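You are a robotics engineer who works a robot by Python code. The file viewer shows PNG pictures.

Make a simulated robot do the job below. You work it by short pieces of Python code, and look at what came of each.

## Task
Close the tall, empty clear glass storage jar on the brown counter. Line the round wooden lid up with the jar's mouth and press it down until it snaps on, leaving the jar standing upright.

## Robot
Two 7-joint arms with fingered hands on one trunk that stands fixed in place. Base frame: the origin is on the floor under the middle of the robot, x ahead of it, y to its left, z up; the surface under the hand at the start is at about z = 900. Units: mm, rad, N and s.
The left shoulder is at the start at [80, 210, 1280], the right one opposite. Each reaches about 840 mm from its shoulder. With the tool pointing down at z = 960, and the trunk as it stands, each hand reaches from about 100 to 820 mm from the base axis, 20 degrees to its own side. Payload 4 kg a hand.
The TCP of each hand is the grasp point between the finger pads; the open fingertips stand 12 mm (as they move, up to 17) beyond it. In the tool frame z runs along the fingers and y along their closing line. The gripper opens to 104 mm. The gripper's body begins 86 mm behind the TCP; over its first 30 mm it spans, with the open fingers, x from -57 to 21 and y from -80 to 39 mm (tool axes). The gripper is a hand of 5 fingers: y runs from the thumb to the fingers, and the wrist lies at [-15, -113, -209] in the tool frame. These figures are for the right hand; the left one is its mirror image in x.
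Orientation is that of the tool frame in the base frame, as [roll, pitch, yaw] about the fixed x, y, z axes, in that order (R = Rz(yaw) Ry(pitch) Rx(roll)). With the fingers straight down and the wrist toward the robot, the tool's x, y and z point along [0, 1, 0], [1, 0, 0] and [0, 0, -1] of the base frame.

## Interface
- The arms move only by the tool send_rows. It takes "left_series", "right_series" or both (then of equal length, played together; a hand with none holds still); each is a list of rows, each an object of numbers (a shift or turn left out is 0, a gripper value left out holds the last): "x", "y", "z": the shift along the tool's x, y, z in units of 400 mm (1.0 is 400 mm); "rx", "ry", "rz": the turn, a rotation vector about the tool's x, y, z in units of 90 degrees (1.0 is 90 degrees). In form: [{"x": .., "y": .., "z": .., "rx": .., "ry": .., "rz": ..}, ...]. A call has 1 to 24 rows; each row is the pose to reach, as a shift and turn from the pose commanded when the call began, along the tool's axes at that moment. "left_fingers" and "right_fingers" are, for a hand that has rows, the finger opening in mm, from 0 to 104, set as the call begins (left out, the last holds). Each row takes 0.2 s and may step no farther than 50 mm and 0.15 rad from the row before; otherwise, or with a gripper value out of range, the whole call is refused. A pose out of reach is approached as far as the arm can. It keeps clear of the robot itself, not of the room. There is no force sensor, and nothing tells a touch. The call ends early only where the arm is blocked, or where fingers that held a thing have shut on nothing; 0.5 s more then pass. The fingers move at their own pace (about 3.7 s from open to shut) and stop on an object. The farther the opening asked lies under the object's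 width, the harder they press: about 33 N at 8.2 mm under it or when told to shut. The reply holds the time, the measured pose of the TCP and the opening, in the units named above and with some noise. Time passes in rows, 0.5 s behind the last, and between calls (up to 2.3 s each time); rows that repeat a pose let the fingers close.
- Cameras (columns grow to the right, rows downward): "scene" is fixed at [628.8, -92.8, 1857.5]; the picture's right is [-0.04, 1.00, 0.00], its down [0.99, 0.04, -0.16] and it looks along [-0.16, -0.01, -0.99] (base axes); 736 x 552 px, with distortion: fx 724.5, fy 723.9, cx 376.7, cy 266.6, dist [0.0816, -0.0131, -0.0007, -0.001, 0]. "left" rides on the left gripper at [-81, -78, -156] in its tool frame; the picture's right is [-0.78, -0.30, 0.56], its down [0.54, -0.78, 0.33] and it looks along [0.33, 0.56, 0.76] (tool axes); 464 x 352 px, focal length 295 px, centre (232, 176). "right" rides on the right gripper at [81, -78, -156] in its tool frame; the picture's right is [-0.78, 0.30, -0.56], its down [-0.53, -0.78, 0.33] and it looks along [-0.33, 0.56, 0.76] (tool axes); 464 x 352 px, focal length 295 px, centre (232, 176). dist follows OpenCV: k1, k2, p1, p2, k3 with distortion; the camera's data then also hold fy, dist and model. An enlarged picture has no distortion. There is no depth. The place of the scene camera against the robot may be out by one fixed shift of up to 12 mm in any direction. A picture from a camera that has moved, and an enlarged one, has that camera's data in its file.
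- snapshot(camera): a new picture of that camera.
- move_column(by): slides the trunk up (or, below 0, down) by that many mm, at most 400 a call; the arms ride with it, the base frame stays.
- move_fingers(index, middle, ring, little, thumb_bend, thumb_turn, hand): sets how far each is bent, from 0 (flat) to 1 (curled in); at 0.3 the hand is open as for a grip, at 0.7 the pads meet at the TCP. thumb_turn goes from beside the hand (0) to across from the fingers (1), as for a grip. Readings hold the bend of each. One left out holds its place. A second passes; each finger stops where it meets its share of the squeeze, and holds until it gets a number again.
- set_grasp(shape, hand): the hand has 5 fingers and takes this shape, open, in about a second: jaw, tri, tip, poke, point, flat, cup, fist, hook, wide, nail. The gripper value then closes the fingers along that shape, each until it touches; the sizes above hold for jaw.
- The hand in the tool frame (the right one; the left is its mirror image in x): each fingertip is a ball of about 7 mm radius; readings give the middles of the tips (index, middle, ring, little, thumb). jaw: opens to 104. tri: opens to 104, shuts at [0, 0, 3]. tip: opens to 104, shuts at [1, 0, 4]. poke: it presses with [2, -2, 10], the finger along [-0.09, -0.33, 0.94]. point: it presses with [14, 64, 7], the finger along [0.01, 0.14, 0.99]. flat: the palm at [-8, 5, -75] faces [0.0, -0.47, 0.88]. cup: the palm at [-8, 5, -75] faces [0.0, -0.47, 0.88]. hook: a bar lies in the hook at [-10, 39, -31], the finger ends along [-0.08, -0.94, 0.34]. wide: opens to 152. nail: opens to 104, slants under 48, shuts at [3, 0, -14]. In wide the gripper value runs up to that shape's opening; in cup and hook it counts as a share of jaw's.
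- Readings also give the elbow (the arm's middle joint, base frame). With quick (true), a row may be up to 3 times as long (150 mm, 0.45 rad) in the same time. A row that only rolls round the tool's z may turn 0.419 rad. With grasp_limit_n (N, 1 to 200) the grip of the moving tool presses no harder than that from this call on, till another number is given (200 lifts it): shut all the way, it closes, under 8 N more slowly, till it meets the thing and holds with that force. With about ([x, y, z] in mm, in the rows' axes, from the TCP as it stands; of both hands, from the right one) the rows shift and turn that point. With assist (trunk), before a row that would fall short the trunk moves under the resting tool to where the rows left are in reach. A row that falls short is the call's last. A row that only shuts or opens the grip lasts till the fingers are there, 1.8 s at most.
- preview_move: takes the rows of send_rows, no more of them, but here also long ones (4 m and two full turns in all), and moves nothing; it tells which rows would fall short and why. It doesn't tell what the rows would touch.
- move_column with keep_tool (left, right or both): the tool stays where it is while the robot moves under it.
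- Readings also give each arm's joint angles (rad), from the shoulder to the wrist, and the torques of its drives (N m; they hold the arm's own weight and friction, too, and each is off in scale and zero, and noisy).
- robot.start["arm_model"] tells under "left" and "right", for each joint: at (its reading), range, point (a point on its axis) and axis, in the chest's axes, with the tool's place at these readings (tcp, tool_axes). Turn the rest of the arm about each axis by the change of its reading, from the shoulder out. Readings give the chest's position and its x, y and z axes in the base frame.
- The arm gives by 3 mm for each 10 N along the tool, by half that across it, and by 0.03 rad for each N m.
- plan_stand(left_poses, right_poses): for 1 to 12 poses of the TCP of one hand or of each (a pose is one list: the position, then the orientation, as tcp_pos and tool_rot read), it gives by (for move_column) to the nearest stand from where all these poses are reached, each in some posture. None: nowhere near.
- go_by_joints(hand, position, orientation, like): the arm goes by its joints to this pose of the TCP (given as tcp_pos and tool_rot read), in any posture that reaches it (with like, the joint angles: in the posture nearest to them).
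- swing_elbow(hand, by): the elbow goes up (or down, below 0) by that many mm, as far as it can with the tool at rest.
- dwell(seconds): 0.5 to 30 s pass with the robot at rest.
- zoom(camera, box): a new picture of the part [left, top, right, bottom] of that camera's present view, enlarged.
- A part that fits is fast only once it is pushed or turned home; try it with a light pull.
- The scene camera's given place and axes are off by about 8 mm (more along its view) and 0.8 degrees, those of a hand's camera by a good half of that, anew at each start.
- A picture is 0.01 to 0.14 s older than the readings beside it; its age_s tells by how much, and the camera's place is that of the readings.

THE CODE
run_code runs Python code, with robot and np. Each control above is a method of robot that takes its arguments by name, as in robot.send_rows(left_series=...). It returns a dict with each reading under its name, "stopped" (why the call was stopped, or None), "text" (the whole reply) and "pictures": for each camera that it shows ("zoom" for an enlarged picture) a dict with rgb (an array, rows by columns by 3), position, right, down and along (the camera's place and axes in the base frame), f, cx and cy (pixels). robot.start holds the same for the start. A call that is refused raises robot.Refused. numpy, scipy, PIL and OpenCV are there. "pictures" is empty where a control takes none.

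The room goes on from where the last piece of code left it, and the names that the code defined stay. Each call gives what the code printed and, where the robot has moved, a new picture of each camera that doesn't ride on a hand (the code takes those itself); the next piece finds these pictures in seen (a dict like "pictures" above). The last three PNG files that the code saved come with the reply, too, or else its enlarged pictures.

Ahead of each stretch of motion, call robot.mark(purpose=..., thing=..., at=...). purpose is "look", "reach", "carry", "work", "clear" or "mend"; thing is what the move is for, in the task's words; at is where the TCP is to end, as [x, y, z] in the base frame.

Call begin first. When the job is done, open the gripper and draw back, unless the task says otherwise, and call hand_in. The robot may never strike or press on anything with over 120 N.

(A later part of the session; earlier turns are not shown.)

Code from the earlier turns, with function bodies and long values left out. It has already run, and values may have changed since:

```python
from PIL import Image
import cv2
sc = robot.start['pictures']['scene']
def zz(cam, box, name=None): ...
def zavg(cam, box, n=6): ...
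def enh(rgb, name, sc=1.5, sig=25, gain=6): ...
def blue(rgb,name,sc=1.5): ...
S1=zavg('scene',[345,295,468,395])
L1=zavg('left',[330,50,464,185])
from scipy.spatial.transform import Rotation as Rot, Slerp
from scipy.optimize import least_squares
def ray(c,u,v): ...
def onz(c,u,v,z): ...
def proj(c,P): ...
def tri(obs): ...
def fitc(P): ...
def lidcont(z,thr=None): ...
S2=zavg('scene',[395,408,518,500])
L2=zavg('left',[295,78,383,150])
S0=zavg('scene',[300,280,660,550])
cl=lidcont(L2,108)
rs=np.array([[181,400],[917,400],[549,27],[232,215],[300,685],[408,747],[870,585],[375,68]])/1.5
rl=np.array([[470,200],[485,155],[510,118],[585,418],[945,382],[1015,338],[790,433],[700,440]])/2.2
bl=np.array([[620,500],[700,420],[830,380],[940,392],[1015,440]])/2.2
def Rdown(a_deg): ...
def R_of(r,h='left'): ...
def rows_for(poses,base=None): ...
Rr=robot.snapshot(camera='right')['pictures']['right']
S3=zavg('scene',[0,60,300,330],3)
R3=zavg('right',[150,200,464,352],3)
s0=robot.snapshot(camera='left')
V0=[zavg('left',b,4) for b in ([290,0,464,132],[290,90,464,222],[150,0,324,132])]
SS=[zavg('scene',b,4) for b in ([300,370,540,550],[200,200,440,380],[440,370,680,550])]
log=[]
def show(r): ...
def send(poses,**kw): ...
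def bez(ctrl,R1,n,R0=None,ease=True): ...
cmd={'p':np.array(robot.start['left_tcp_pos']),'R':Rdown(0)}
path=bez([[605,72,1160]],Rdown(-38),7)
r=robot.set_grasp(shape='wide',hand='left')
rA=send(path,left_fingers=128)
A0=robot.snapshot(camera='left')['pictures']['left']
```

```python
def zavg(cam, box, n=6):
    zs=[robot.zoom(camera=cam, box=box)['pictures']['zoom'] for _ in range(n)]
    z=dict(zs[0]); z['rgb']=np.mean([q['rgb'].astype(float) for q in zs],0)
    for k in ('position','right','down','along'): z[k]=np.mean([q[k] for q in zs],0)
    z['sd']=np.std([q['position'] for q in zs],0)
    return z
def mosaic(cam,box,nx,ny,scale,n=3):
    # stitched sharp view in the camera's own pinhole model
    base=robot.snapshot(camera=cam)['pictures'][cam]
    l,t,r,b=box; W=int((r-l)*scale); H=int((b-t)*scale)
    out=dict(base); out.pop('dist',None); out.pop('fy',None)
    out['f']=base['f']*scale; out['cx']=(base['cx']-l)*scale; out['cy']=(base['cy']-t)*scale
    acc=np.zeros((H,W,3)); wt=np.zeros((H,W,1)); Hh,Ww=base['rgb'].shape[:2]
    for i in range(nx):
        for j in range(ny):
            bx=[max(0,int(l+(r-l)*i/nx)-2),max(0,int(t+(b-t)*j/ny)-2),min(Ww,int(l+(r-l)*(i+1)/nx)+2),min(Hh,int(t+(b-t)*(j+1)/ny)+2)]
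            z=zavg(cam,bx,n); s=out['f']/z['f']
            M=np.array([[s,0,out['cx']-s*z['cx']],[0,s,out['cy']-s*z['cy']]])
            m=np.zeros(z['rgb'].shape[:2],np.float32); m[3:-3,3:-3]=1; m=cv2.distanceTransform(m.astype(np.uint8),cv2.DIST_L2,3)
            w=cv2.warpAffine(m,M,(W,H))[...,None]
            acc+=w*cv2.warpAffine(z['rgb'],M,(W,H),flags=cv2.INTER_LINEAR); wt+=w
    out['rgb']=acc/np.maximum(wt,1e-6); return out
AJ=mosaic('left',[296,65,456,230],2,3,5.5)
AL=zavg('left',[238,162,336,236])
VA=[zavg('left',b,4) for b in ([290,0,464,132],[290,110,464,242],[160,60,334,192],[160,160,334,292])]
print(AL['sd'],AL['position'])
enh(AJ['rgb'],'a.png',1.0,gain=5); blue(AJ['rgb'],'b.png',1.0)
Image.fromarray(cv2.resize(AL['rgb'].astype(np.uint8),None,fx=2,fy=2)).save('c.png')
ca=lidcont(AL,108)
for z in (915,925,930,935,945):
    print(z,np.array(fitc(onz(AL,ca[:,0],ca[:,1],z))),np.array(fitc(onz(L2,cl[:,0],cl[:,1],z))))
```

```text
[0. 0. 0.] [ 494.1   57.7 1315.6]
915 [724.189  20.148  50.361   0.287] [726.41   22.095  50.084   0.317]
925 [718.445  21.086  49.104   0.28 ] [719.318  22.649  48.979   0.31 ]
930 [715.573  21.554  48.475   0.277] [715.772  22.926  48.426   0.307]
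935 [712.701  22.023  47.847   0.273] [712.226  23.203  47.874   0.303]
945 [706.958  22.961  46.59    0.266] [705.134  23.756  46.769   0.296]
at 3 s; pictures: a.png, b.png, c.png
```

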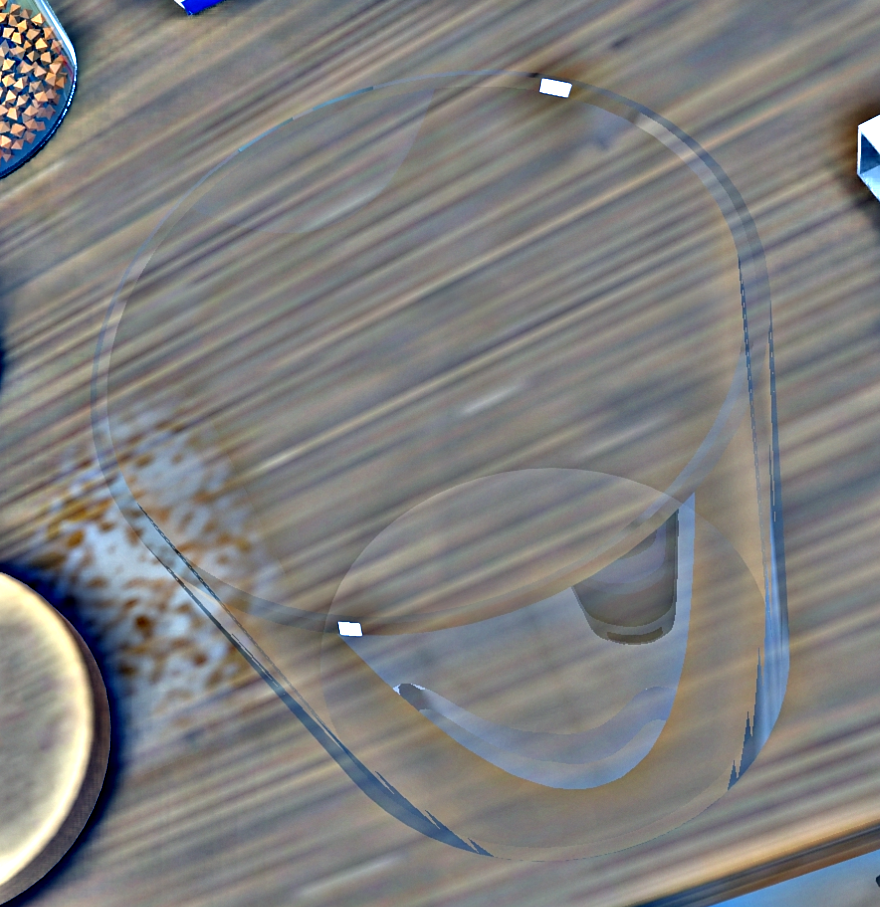

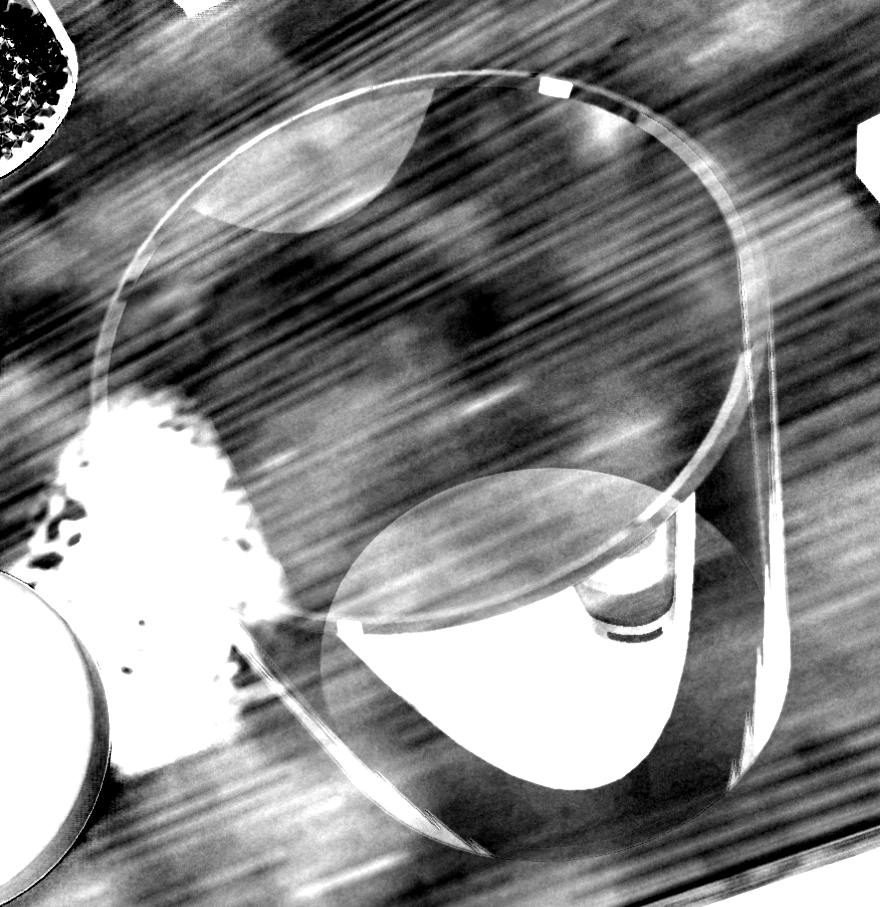

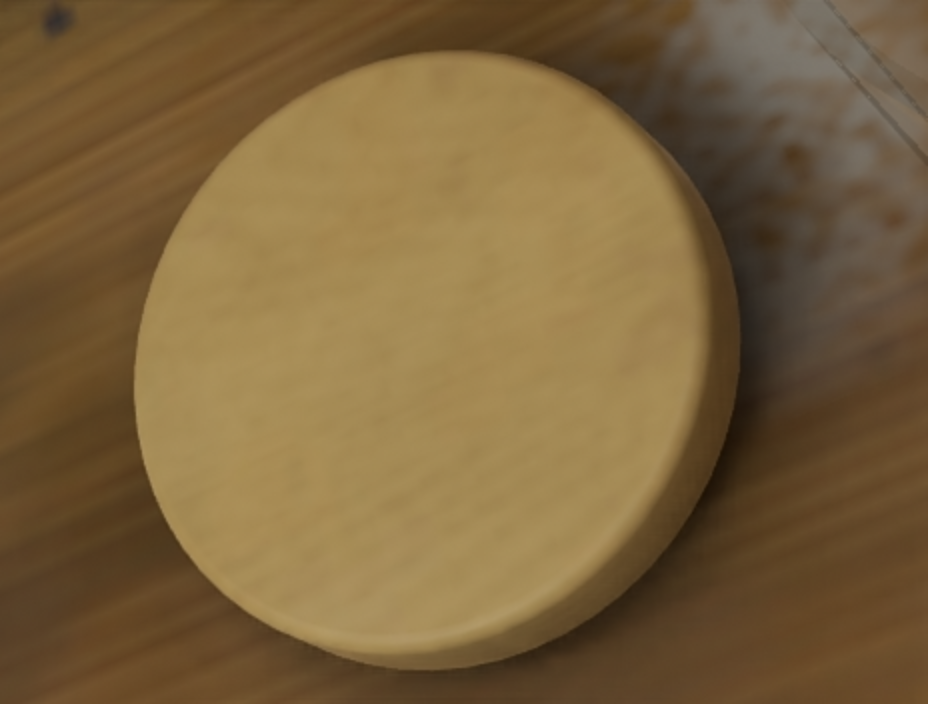

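```python
ra_o=np.array([[91,400],[110,300],[150,237],[240,149],[293,117],[372,86],[480,70],[541,77],[572,83],[645,108],[712,157],[755,225],[771,300],[750,408],[694,494],[573,587],[480,620],[362,635],[341,634],[240,607],[125,515]],float)
ra_i=np.array([[107,400],[432,89],[540,91],[569,97],[637,123],[739,255],[745,350],[680,475],[640,517],[360,622],[338,621],[193,208]],float)
for z in (1060,1065,1070,1075,1080):
    print(z,np.array(fitc(onz(AJ,ra_o[:,0],ra_o[:,1],z))),np.array(fitc(onz(AJ,ra_i[:,0],ra_i[:,1],z))),np.array(fitc(onz(L1,rl[:,0],rl[:,1],z))))
ba=np.array([[321,670],[335,600],[400,517],[470,480],[550,467],[660,492],[730,547],[760,600]],float)
for z in (905,910,915,920): print(z,np.array(fitc(onz(AJ,ba[:,0],ba[:,1],z))),np.array(fitc(onz(L1,bl[:,0],bl[:,1],z))))
print('spot',tri([(AL,56/2,20/2),(L1,223/2.2,107/2.2)]))
def jar_clear(path,J=(586,-50),top=1073,Rj=49):
    out=[]
    for p,R in path:
        pts={'cam':([-84,-83,-163],20),'idx':([-8,78,-10],12),'knuck':([-8,40,-70],20),'thumb':([0,-75,-10],14),'body':([-5,-40,-110],25)}
        d={}
        for k,(q,rad) in pts.items():
            P=np.array(p)+R@np.array(q,float); h=max(0,np.hypot(P[0]-J[0],P[1]-J[1])-Rj); d[k]=round(float(np.hypot(h,max(0,P[2]-top))-rad))
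        out.append((np.round(p),d))
    return out
Rg=Rdown(-50)
pg=np.array([713,22.5,0])-Rg@np.array([5,0,0])
path=bez([[pg[0],pg[1]+8,1120],[pg[0],pg[1],1070],[pg[0],pg[1],985]],Rg,9)
for q in jar_clear(path+[([pg[0],pg[1],929],Rg)]): print(q)
print(robot.preview_move(left_series=rows_for(path+[([pg[0],pg[1],925],Rg)]))['text'])
```

```text
1060 [590.42  -55.463  50.699   0.248] [590.291 -55.178  47.955   0.26 ] [592.024 -52.474  50.376   0.224]
1065 [588.536 -53.249  49.707   0.244] [588.409 -52.97   47.017   0.255] [588.99  -50.857  49.558   0.22 ]
1070 [586.652 -51.035  48.716   0.239] [586.528 -50.762  46.079   0.25 ] [585.956 -49.24   48.741   0.216]
1075 [584.767 -48.822  47.724   0.234] [584.646 -48.554  45.141   0.245] [582.922 -47.623  47.924   0.213]
1080 [582.883 -46.608  46.732   0.229] [582.764 -46.345  44.203   0.24 ] [579.888 -46.006  47.107   0.209]
905 [589.597 -54.207  46.395   0.192] [589.695 -52.613  47.178   0.233]
910 [588.434 -52.845  45.83    0.19 ] [587.701 -51.535  46.669   0.23 ]
915 [587.271 -51.482  45.265   0.188] [585.708 -50.458  46.16    0.228]
920 [586.109 -50.119  44.7     0.185] [583.714 -49.381  45.651   0.225]
spot (array([819.267, -11.503, 914.481]), [np.float64(0.16655079145455223), np.float64(0.16655079145461843)])
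(array([ 617.,   67., 1155.]), {'cam': 239, 'idx': 97, 'knuck': 141, 'thumb': 135, 'body': 187})
(array([ 637.,   58., 1146.]), {'cam': 226, 'idx': 96, 'knuck': 135, 'thumb': 122, 'body': 176})
(array([ 660.,   48., 1132.]), {'cam': 208, 'idx': 97, 'knuck': 126, 'thumb': 107, 'body': 161})
(array([ 682.,   36., 1111.]), {'cam': 184, 'idx': 100, 'knuck': 116, 'thumb': 92, 'body': 142})
(array([ 699.,   27., 1083.]), {'cam': 155, 'idx': 104, 'knuck': 103, 'thumb': 82, 'body': 120})
(array([ 707.,   22., 1051.]), {'cam': 123, 'idx': 108, 'knuck': 89, 'thumb': 81, 'body': 96})
(array([ 709.,   20., 1022.]), {'cam': 95, 'idx': 108, 'knuck': 81, 'thumb': 82, 'body': 78})
(array([709.,  19., 999.]), {'cam': 74, 'idx': 107, 'knuck': 78, 'thumb': 83, 'body': 68})
(array([709.,  19., 985.]), {'cam': 61, 'idx': 106, 'knuck': 78, 'thumb': 84, 'body': 63})
(array([709.,  19., 929.]), {'cam': 16, 'idx': 106, 'knuck': 78, 'thumb': 84, 'body': 61})
every row is in reach
left fingertips at the last pose, as now bent (base frame): [[747.0, -38.0, 929.0], [761.0, -28.0, 928.0], [774.0, -18.0, 932.0], [783.0, -5.0, 952.0], [661.0, 74.0, 931.0]]
at 3 s; pictures: scene
```

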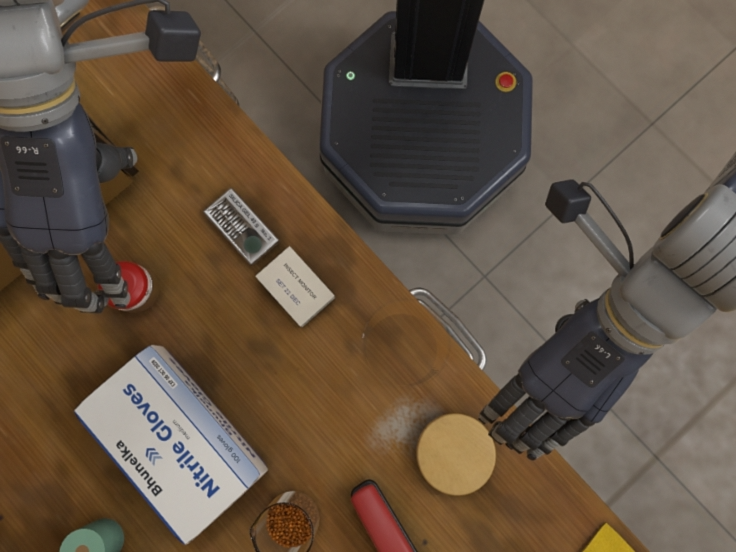

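```python
Rg=Rdown(-52)
pg=np.array([713.5,22.5,0])-Rg@np.array([5,0,0])
path=bez([[pg[0],pg[1]+8,1120],[pg[0],pg[1],1070],[pg[0],pg[1],975]],Rg,9)
pv=robot.preview_move(left_series=rows_for(path+[([pg[0],pg[1],925],Rg)]))['text']; print(pv)
assert pv.startswith('every')
rB=send(path,left_fingers=122)
B0=robot.snapshot(camera='left')['pictures']['left']
Image.fromarray(cv2.resize(B0['rgb'],None,fx=2,fy=2)).save('a.png')
BL=mosaic('left',[150,110,350,310],2,2,4.5)
Image.fromarray(BL['rgb'].astype(np.uint8)).save('b.png')
VB=[zavg('left',b,3) for b in ([290,0,464,132],[290,110,464,242],[160,0,334,132],[290,220,464,352])]
```

```text
every row is in reach
left fingertips at the last pose, as now bent (base frame): [[745.0, -40.0, 929.0], [759.0, -30.0, 928.0], [773.0, -20.0, 932.0], [783.0, -8.0, 952.0], [663.0, 75.0, 931.0]]
t 5.8 stopped None tcp [708.4, 18.6, 974.2] rot [3.14, 0.0, 0.663] w 122.9
 q [-0.009, 1.285, -0.894, 0.384, 1.26, -1.018, -0.731] tau [-0.5, 17.77, 2.67, 4.45, 0.76, 0.61, -0.02] chest [4.9, -1.3, 1279.7]
 tips [[-6.0, 67.2, -3.2], [10.8, 67.7, -0.3], [28.7, 68.7, -5.3], [42.8, 66.0, -24.7], [0.6, -69.0, -4.2]] bend [0.26, 0.25, 0.24, 0.18, 0.0, 0.99]
at 6 s; pictures: scene, a.png, b.png
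```

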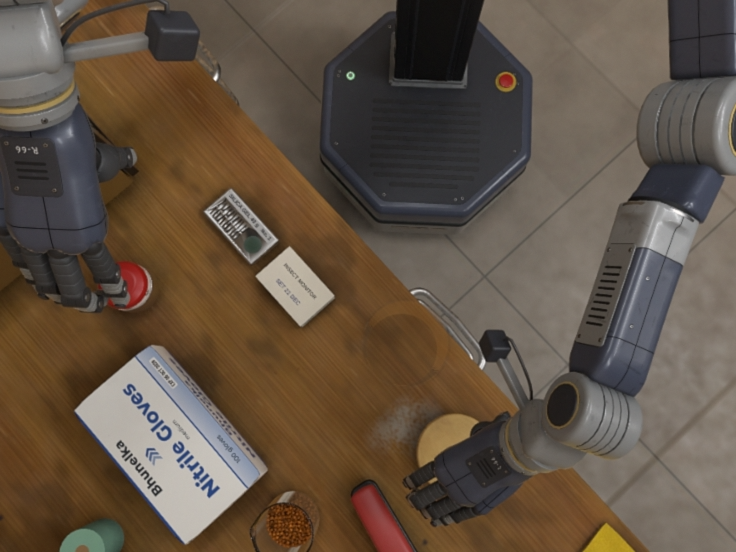

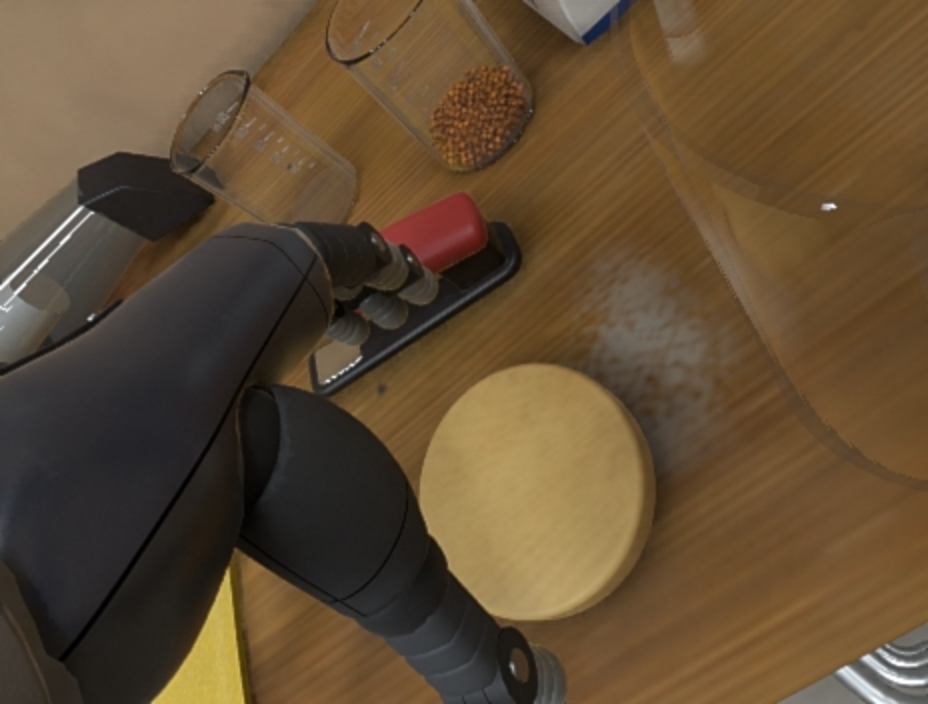

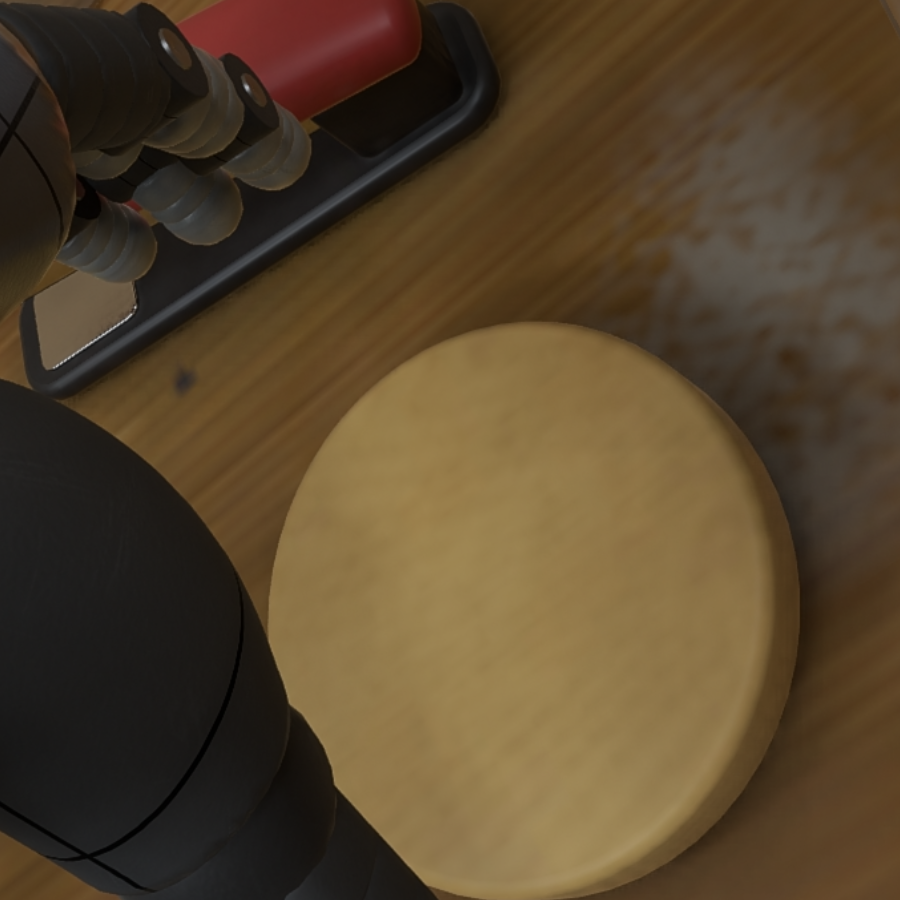

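```python
from scipy.ndimage import map_coordinates, gaussian_filter
def circ(c,r,th,n=(0,0,1)):
    n=np.array(n,float); n/=np.linalg.norm(n); e1=np.cross([0,1,0],n); e1/=np.linalg.norm(e1); e2=np.cross(n,e1)
    return np.array(c)+r*(np.cos(th)[:,None]*e1+np.sin(th)[:,None]*e2)
def edges(z,c,r,th,rng=10,sign=-1,n=(0,0,1),ch=1,ming=1.5):
    g=gaussian_filter(z['rgb'][...,ch].astype(float),1.0)
    p=proj(z,circ(c,r,th,n)); t=proj(z,circ(c,r,th+0.01,n))-p; nn=np.c_[t[:,1],-t[:,0]]; nn/=np.linalg.norm(nn,axis=1)[:,None]
    nn*=np.sign(((p-proj(z,c))*nn).sum(1))[:,None]
    s=np.arange(-rng,rng+.01,.25); out=[]
    for a,b in zip(p,nn):
        q=a+s[:,None]*b
        if q.min()<2 or q[:,0].max()>g.shape[1]-3 or q[:,1].max()>g.shape[0]-3: continue
        d=np.gradient(map_coordinates(g,[q[:,1],q[:,0]],order=1),s); d=gaussian_filter(d,2); d=np.abs(d) if sign==0 else sign*d
        k=np.argmax(d)
        if d[k]>ming and 0<k<len(s)-1: out.append(q[k])
    return np.array(out)
def az(z,c): d=z['position']-np.array(c); return np.arctan2(d[1],d[0])
def draw(z,sets,name,scale=1,img=None):
    o=(z['rgb'] if img is None else img).astype(np.uint8); o=cv2.resize(o,None,fx=scale,fy=scale,interpolation=cv2.INTER_CUBIC)
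    for P,col in sets:
        for u,v in P:
            if abs(u)<5000 and abs(v)<5000: cv2.circle(o,(int(round((u+.5)*scale-.5)),int(round((v+.5)*scale-.5))),1,col,-1)
    Image.fromarray(o).save(name)
c0=np.array([714,22.5,932.]); obs=[]
for key,z,scl,nm in (('0',L2,2,'a.png'),('A',AL,2,'b.png'),('B',BL,1,'c.png')):
    a=az(z,c0)
    far=np.radians(np.arange(-70,71,4)) if key!='B' else np.radians(np.arange(-75,18,3))
    e1=edges(z,c0,48.5,a+np.pi+far,14); e2=edges(z,c0-[0,0,12],48.5,a+np.radians(np.arange(-60,61,4)),7,ming=0.8)
    obs+= [(key,z,'lt',e1),(key,z,'lb',e2)]
    draw(z,[(e1,(255,0,0)),(e2,(0,0,255))],nm,scl)
Rb=R_of(rB); tips=np.array(rB['left_tcp_pos'])+np.array(rB['left_fingertips'])@Rb.T
print(proj(BL,tips))
print('spot',tri([(AL,56/2,20/2),(L1,223/2.2,107/2.2),(BL,184,381)]))
```

```text
[[ 274.696  164.369]
 [ 211.338  224.089]
 [ 116.621  265.593]
 [ -21.728  283.11 ]
 [ 540.202 1071.783]]
spot (array([832.203, -14.329, 898.714]), [np.float64(0.05834933889514386), np.float64(1.4158005880312596), np.float64(1.3608716374943146)])
at 6 s; pictures: a.png, b.png, c.png
```

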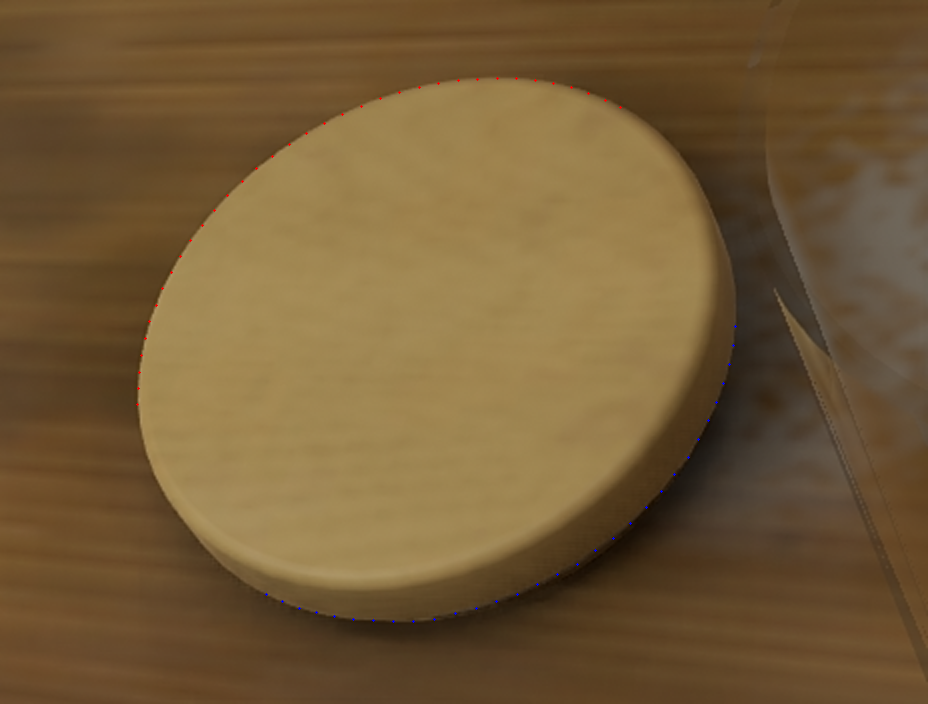

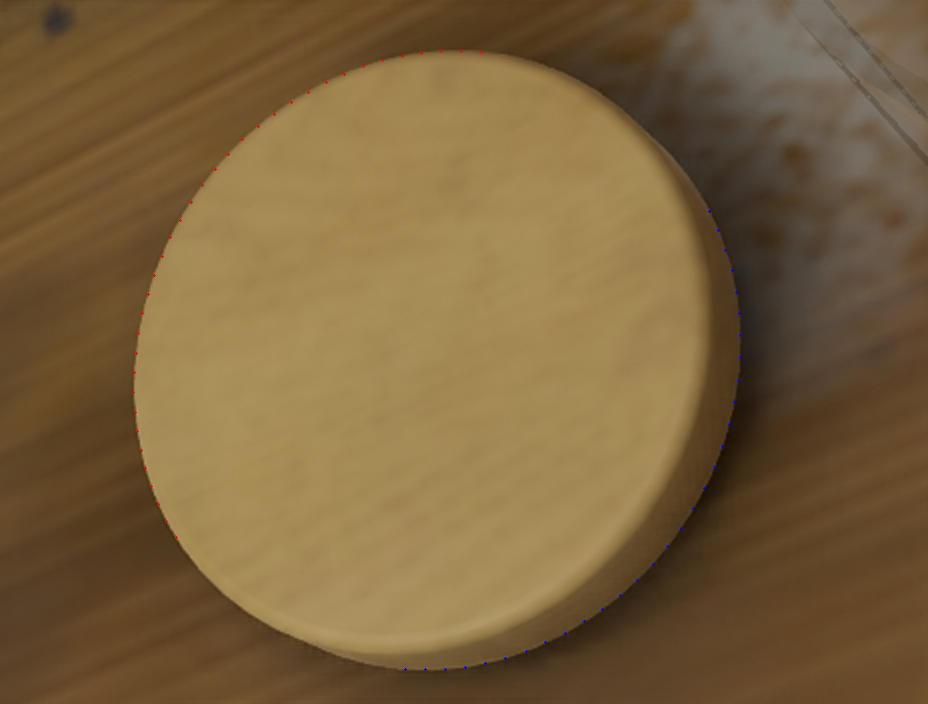

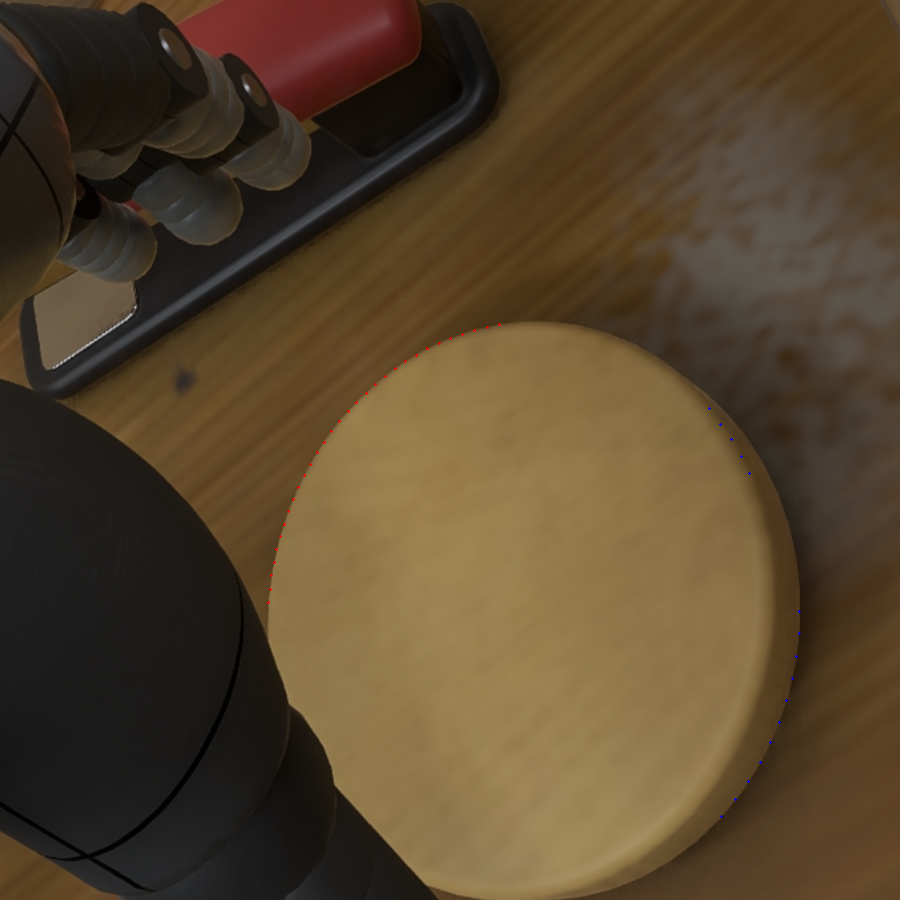

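```python
c0=np.array([717,22,927.]); a=az(BL,c0)
e1=edges(BL,c0,48.8,a+np.pi+np.radians(np.arange(-75,18,3)),20); e2=edges(BL,c0-[0,0,12],48.8,a+np.radians(np.arange(-60,50,3)),12,ming=0.8)
obs=[o for o in obs if o[0] not in 'BS']+[('B',BL,'lt',e1),('B',BL,'lb',e2)]
draw(BL,[(e1,(255,0,0)),(e2,(0,0,255))],'c.png')
cS=np.array([710.6,10.5,925]); a=az(S2,cS)
obs+=[('S',S2,'lt',edges(S2,cS,48.8,a+np.pi+np.radians(np.arange(-70,71,4)),8)),('S',S2,'lb',edges(S2,cS-[0,0,12],48.8,a+np.radians(np.arange(-70,71,4)),4,ming=0.6))]
obs+=[('S',S1,'ro',rs),('0',L1,'ro',rl),('A',AJ,'ro',ra_o),('A',AJ,'ri',ra_i)] if not any(o[2]=='ro' for o in obs) else [('S',S1,'ro',rs)]
def rect(z,x0,x1,y0,y1,zz_=900,res=0.5,sh=(0,0)):
    X,Y=np.meshgrid(np.arange(x0,x1,res),np.arange(y0,y1,res),indexing='ij')
    uv=proj(z,np.c_[X.ravel()+sh[0],Y.ravel()+sh[1],np.full(X.size,zz_)]).astype(np.float32)
    return cv2.remap(z['rgb'].astype(np.float32),uv[:,0].reshape(X.shape),uv[:,1].reshape(X.shape),cv2.INTER_LINEAR)
ims=[rect(z,620,850,-110,40) for z in (SS[0],V0[0],VA[1],VB[1],BL)]
Image.fromarray(np.clip(np.hstack(ims)*1.4,0,255).astype(np.uint8)).save('a.png')
BJ=mosaic('left',[300,0,464,260],2,3,3.6); enh(BJ['rgb'],'b.png',1.0,gain=5)
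```

```text
at 6 s; pictures: c.png, a.png, b.png
```

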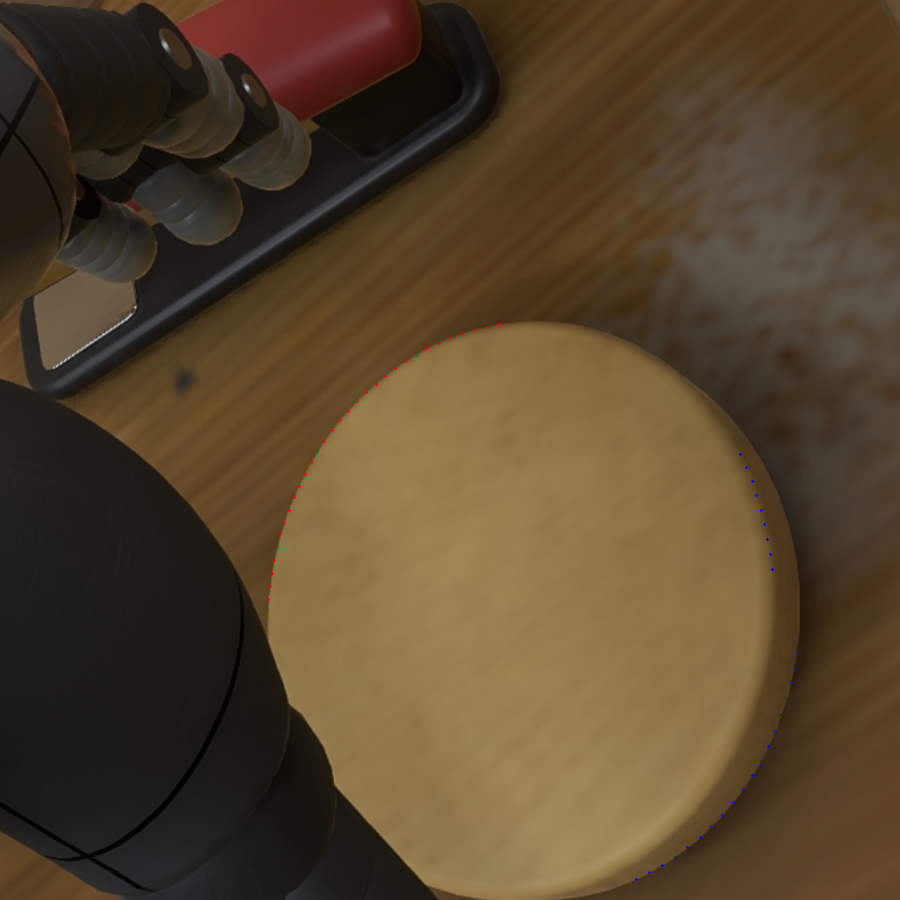

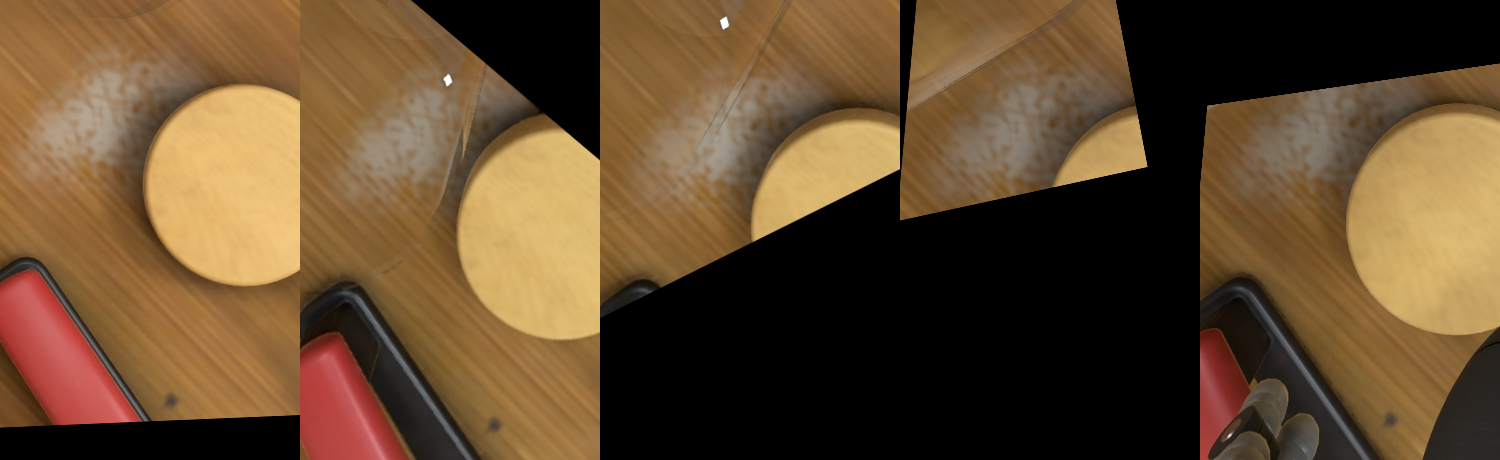

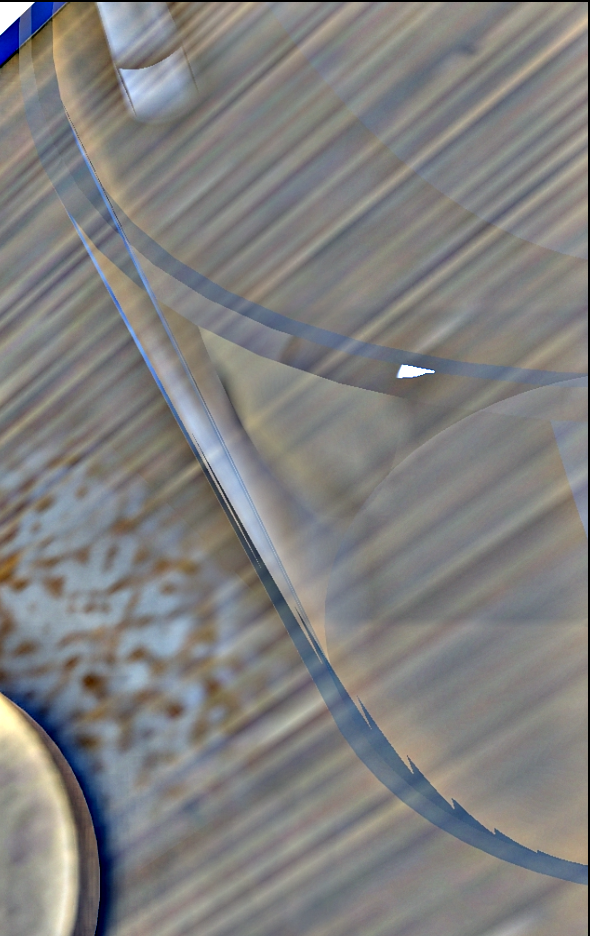

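```python
rb_o=np.array([[20,10],[21,90],[100,255],[160,303],[200,327],[283,362],[400,396],[553,421]],float)
rb_i=np.array([[53,10],[55,60],[65,108],[130,225],[200,275],[297,321],[500,368],[570,374]],float)
obs=[o for o in obs if not (o[0]=='B' and o[2] in('lb','ro','ri'))]+[('B',BL,'lb',np.vstack([e2[e2[:,1]>620],[[799,600],[793,540]]])),('B',BJ,'ro',rb_o),('B',BJ,'ri',rb_i)]
def hp(a):
    r=(a[...,2]+1)/(a[...,0]+1); return (gaussian_filter(r,0.8)-gaussian_filter(r,7)).astype(np.float32)
def match(zr,z,P,sh=(0,0),h=10,s=8):
    T=hp(rect(zr,P[0]-h,P[0]+h,P[1]-h,P[1]+h,res=.25)); I=hp(rect(z,P[0]-h-s,P[0]+h+s,P[1]-h-s,P[1]+h+s,res=.25,sh=sh))
    m=cv2.matchTemplate(I,T,cv2.TM_CCOEFF_NORMED); i,j=np.unravel_index(m.argmax(),m.shape)
    Q=np.array([P[0]+sh[0]+i*.25-s,P[1]+sh[1]+j*.25-s,900]); return proj(z,Q)[0],m.max(),Q[:2]-P
pts=[[('A',AL,np.array([28,10.])),('0',L1,np.array([223/2.2,107/2.2])),('B',BL,np.array([184,381.])),('S',S0,np.array([256,535.]))]]
for P in ([672,-30],[700,-52],[705,-75],[675,-55]):
    P=np.array(P,float); tr=[('B',BJ,proj(BJ,[P[0],P[1],900])[0])]
    for key,z,sh in (('0',L1,(3,0)),('A',AJ,(1,0)),('S',SS[0],(-9,-10))):
        uv,m,d=match(BJ,z,P,sh); print(P,key,round(float(m),2),d)
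        if m>0.55: tr.append((key,z,uv))
    pts.append(tr)
def adj(z,x):
    Rc=np.c_[z['right'],z['down'],z['along']]; U,_,Vt=np.linalg.svd(Rc); Rc=U@Vt; Rn=Rc@Rot.from_rotvec(x[3:6]).as_matrix()
    o=dict(z); o['position']=z['position']+Rc@x[:3]; o['right'],o['down'],o['along']=Rn.T; return o
def BA(obs,pts,keys):
    nk=len(keys)
    def unpack(x):
        return dict(m=x[:6],s=x[6:12],lid=x[12:17],jar=x[17:22],zt=x[22],k={k:x[23+6*i:29+6*i] for i,k in enumerate(keys)},P=x[23+6*nk:].reshape(-1,2))
    def cam(u,key,z): return adj(z,u['s']) if key=='S' else adj(z,u['m']+u['k'][key])
    def res(x,v=False):
        u=unpack(x); r=[u['m']/([3]*3+[.005]*3),u['s']/([9,9,14]+[.01]*3)]+[u['k'][k]/([.3]*3+[.0012]*3) for k in keys]
        for key,z,kind,e in obs:
            c=cam(u,key,z); L=u['lid'];J=u['jar']
            cx,cy,h,R={'lt':(L[0],L[1],L[2],L[4]),'lb':(L[0],L[1],L[3],L[4]),'ro':(J[0],J[1],J[2],J[3]),'ri':(J[0],J[1],J[2],J[4])}[kind]
            P=onz(c,e[:,0],e[:,1],h); d=np.hypot(P[:,0]-cx,P[:,1]-cy)-R; r.append(d/.35)
            if v: print(key,kind,len(d),d.mean().round(2),d.std().round(2))
        for tr,P in zip(pts,u['P']):
            for key,z,uv in tr:
                d=onz(cam(u,key,z),uv[0],uv[1],u['zt'])[0,:2]-P; r.append(d/.3)
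        return np.concatenate(r)
    x0=np.r_[np.zeros(12),717,22,927,915,48.8,586,-50,1070,48.7,46,900,np.zeros(6*nk),np.concatenate([onz(t[0][1],*t[0][2],900)[0,:2] for t in pts])]
    s=least_squares(res,x0,loss='soft_l1',x_scale='jac'); res(s.x,True)
    sd=np.sqrt(np.diag(np.linalg.inv(s.jac.T@s.jac)))
    return unpack(s.x),unpack(sd)
U,SD=BA(obs,pts,['0','A','B'])
for k in ('m','s','lid','jar','zt','k'): print(k,U[k],'+-',SD[k] if k!='k' else '')
```

```text
[672. -30.] 0 0.75 [2.25 2.25]
[672. -30.] A 0.98 [1. 1.]
[672. -30.] S 0.97 [-7.  -8.5]
[700. -52.] 0 0.44 [1.75 2.25]
[700. -52.] A 0.46 [0.75 0.75]
[700. -52.] S 0.44 [-8.25 -8.25]
[705. -75.] 0 0.4 [2.  2.5]
[705. -75.] A 0.36 [1. 1.]
[705. -75.] S 0.41 [-8.   -7.75]
[675. -55.] 0 0.97 [2.25 2.5 ]
[675. -55.] A 0.83 [1. 1.]
[675. -55.] S 0.97 [-7.25 -8.  ]
0 lt 36 -0.01 0.07
0 lb 31 0.04 0.15
A lt 36 -0.0 0.06
A lb 31 0.0 0.14
B lt 31 0.01 0.04
S lt 36 0.01 0.16
S lb 22 -0.18 0.55
S ro 8 -0.12 0.47
0 ro 8 0.06 0.28
A ro 21 -0.05 0.26
A ri 12 0.08 0.3
B lb 21 0.02 0.08
B ro 8 0.12 0.13
B ri 8 -0.05 0.1
m [ 1.65   2.412 -1.318  0.001 -0.001  0.002] +- [2.186 1.723 2.779 0.003 0.002 0.004]
s [ 15.596  -5.703 -14.126  -0.009  -0.007  -0.003] +- [3.706 2.956 4.407 0.003 0.005 0.005]
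lid [715.895  21.9   924.556 909.883  49.389] +- [1.33  1.414 3.662 3.668 0.162]
jar [ 586.08   -51.867 1063.615   49.895   47.055] +- [0.999 1.002 3.636 0.194 0.193]
zt 900.4692790644049 +- 3.700111099117942
k {'0': array([ 0.053, -0.016, -0.043, -0.   ,  0.   ,  0.   ]), 'A': array([-0.049,  0.061,  0.09 ,  0.   ,  0.001, -0.001]), 'B': array([ 0.011, -0.025, -0.057,  0.   , -0.001,  0.001])} +-
at 6 s; pictures: none, as the robot has not moved
```

```python
pg=np.array([716,22,921.3])-Rg@np.array([5,0,0])+[0.5,0.3,0]
path=bez([pg],Rg,5)
pv=robot.preview_move(left_series=rows_for(path))['text']; print(pv); assert pv.startswith('every')
robot.mark(purpose='reach',thing='round wooden lid',at=[float(v) for v in pg])
r=send(path,left_fingers=114)
C0=robot.snapshot(camera='left')['pictures']['left']
Image.fromarray(cv2.resize(C0['rgb'],None,fx=2,fy=2)).save('a.png')
if r['stopped'] is None and np.linalg.norm(np.array(r['left_tcp_pos'])-pg)<3:
    rC=send([(pg,Rg)],left_fingers=84,grasp_limit_n=25)
    C1=robot.snapshot(camera='left')['pictures']['left']
    Image.fromarray(cv2.resize(C1['rgb'],None,fx=2,fy=2)).save('b.png')
```

```text
every row is in reach
left fingertips at the last pose, as now bent (base frame): [[746.0, -37.0, 924.0], [760.0, -28.0, 922.0], [774.0, -18.0, 926.0], [784.0, -6.0, 946.0], [667.0, 74.0, 926.0]]
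t 7.4 stopped None tcp [710.1, 18.5, 922.6] rot [3.14, 0.002, 0.663] w 114.3
 q [-0.103, 1.272, -0.82, 0.143, 1.309, -0.913, -0.923] tau [-0.01, 17.3, 1.31, 4.9, 0.67, 0.59, 0.03] chest [5.0, -1.5, 1279.7]
 tips [[-5.0, 62.9, 0.2], [11.6, 64.4, 1.5], [26.2, 65.5, -1.5], [43.6, 60.3, -20.9], [-0.5, -64.4, -1.7]] bend [0.28, 0.28, 0.26, 0.26, 0.14, 0.97]
t 8.5 stopped None tcp [711.4, 20.1, 921.3] rot [3.14, 0.0, 0.663] w 91.8
 q [-0.101, 1.271, -0.822, 0.145, 1.307, -0.915, -0.922] tau [-1.21, 17.43, 1.5, 4.34, 0.78, 0.34, -0.01] chest [4.8, -1.4, 1279.7]
 tips [[-5.4, 51.0, 4.1], [10.8, 53.1, 4.1], [27.9, 47.9, 0.2], [43.0, 47.1, -15.3], [0.3, -57.2, 1.6]] bend [0.36, 0.35, 0.39, 0.41, 0.34, 0.98]
at 8 s; pictures: scene, a.png, b.png
```

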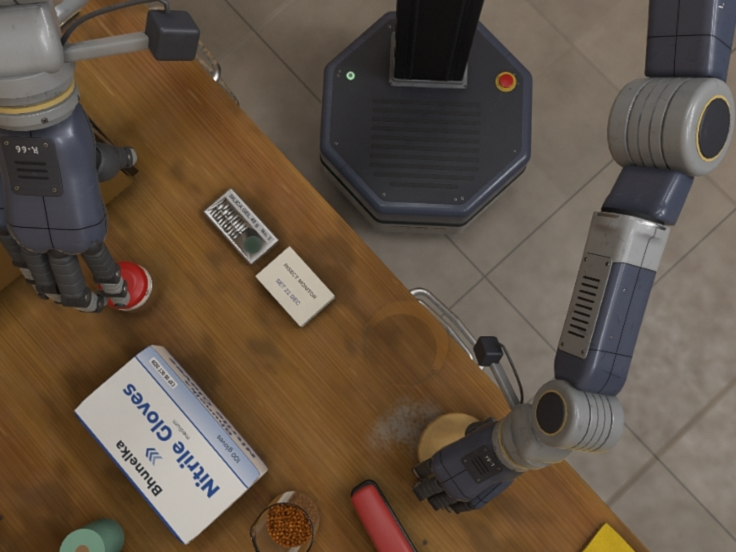

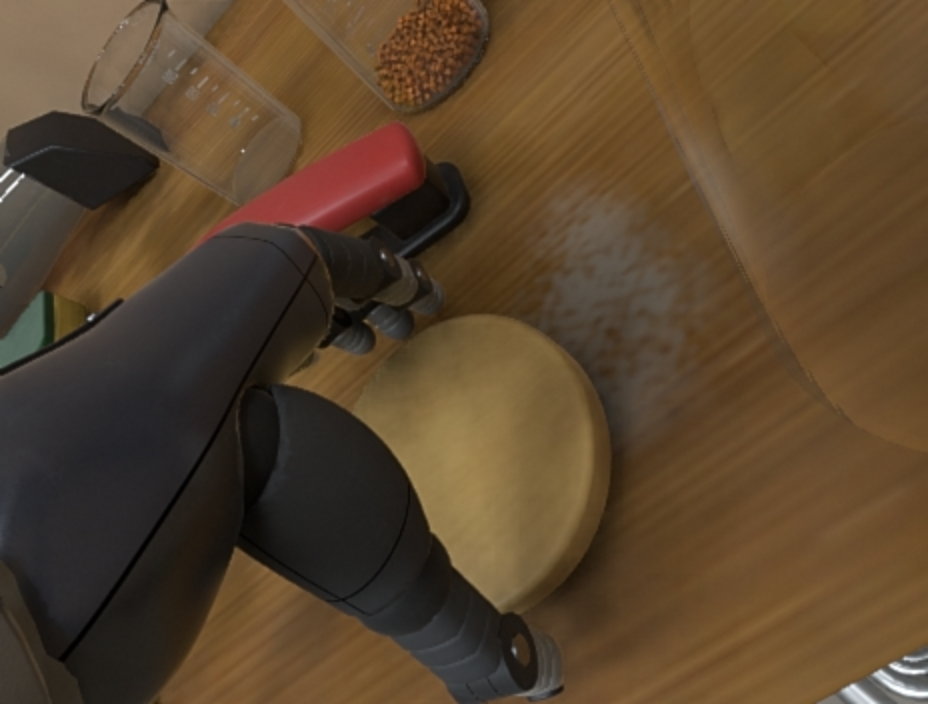

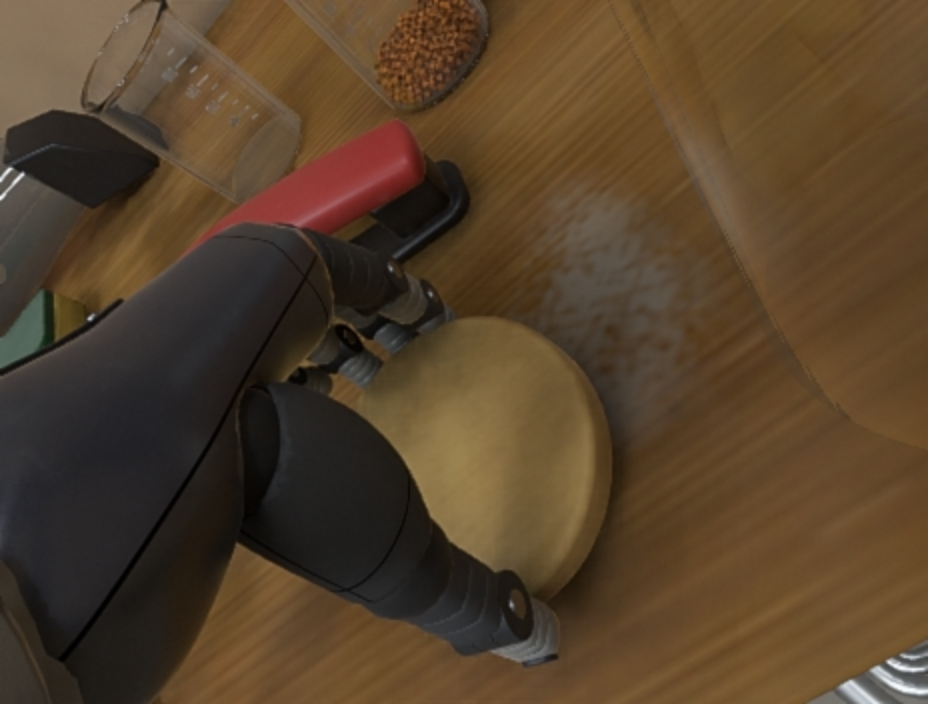

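```python
CL=mosaic('left',[150,125,330,335],2,3,4.5)
Image.fromarray(CL['rgb'].astype(np.uint8)).save('a.png')
robot.mark(purpose='carry',thing='round wooden lid',at=[583.4,-56.5,1080])
ph=np.array([586.1,-51.9,1106])-Rg@np.array([5,-2,0])
path=bez([[pg[0],pg[1],1060],[pg[0],pg[1],1160],[ph[0]+25,ph[1]+15,1160],ph],Rg,14)
for (p,R),q in zip(path,jar_clear(path)):
    c=p+R@[5,-2,21]; print(np.round(p), 'gap h',round(np.hypot(c[0]-586,c[1]+52)-100),'v',round(c[2]-1064),q[1]['cam'])
pv=robot.preview_move(left_series=rows_for(path))['text']; print(pv); assert pv.startswith('every')
assert all(max(np.hypot(*(p+R@[5,-2,21]-[586,-52,0])[:2])-100,(p+R@[5,-2,21])[2]-1064)>18 for p,R in path)
rD=send(path)
D0=robot.snapshot(camera='left')['pictures']['left']
DL=mosaic('left',[150,125,380,352],3,3,4.2)
Image.fromarray(DL['rgb'].astype(np.uint8)).save('b.png'); enh(DL['rgb'],'c.png',1.0,gain=5)
```

```text
[713.  19. 933.] gap h 50 v -152 21
[713.  19. 950.] gap h 50 v -135 33
[712.  19. 972.] gap h 50 v -113 50
[711.  19. 997.] gap h 49 v -88 73
[ 709.   17. 1025.] gap h 46 v -60 100
[ 705.   15. 1055.] gap h 41 v -30 128
[ 697.   10. 1085.] gap h 32 v 0 157
[ 683.    2. 1111.] gap h 15 v 26 182
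[ 663.  -10. 1130.] gap h -8 v 45 201
[ 639.  -24. 1138.] gap h -35 v 53 209
[ 617.  -37. 1135.] gap h -61 v 50 209
[ 600.  -47. 1126.] gap h -80 v 41 203
[ 589.  -53. 1115.] gap h -93 v 30 196
[ 583.  -57. 1106.] gap h -100 v 21 189
every row is in reach
left fingertips at the last pose, as now bent (base frame): [[607.0, -100.0, 1102.0], [622.0, -92.0, 1102.0], [632.0, -77.0, 1106.0], [644.0, -67.0, 1121.0], [546.0, -12.0, 1104.0]]
t 12.4 stopped None tcp [580.1, -56.4, 1107.2] rot [3.14, 0.002, 0.663] w 96.6
 q [0.147, 1.312, -1.018, 1.215, 1.108, -1.319, -0.01] tau [-0.66, 15.24, 5.67, 2.87, 0.28, 0.97, -0.06] chest [4.7, -1.5, 1280.1]
 tips [[-5.4, 51.0, 4.1], [10.8, 53.1, 4.1], [27.1, 48.0, -0.3], [42.8, 45.6, -13.4], [0.3, -57.2, 1.6]] bend [0.36, 0.35, 0.39, 0.42, 0.33, 0.98]
at 12 s; pictures: scene, a.png, b.png, c.png
```

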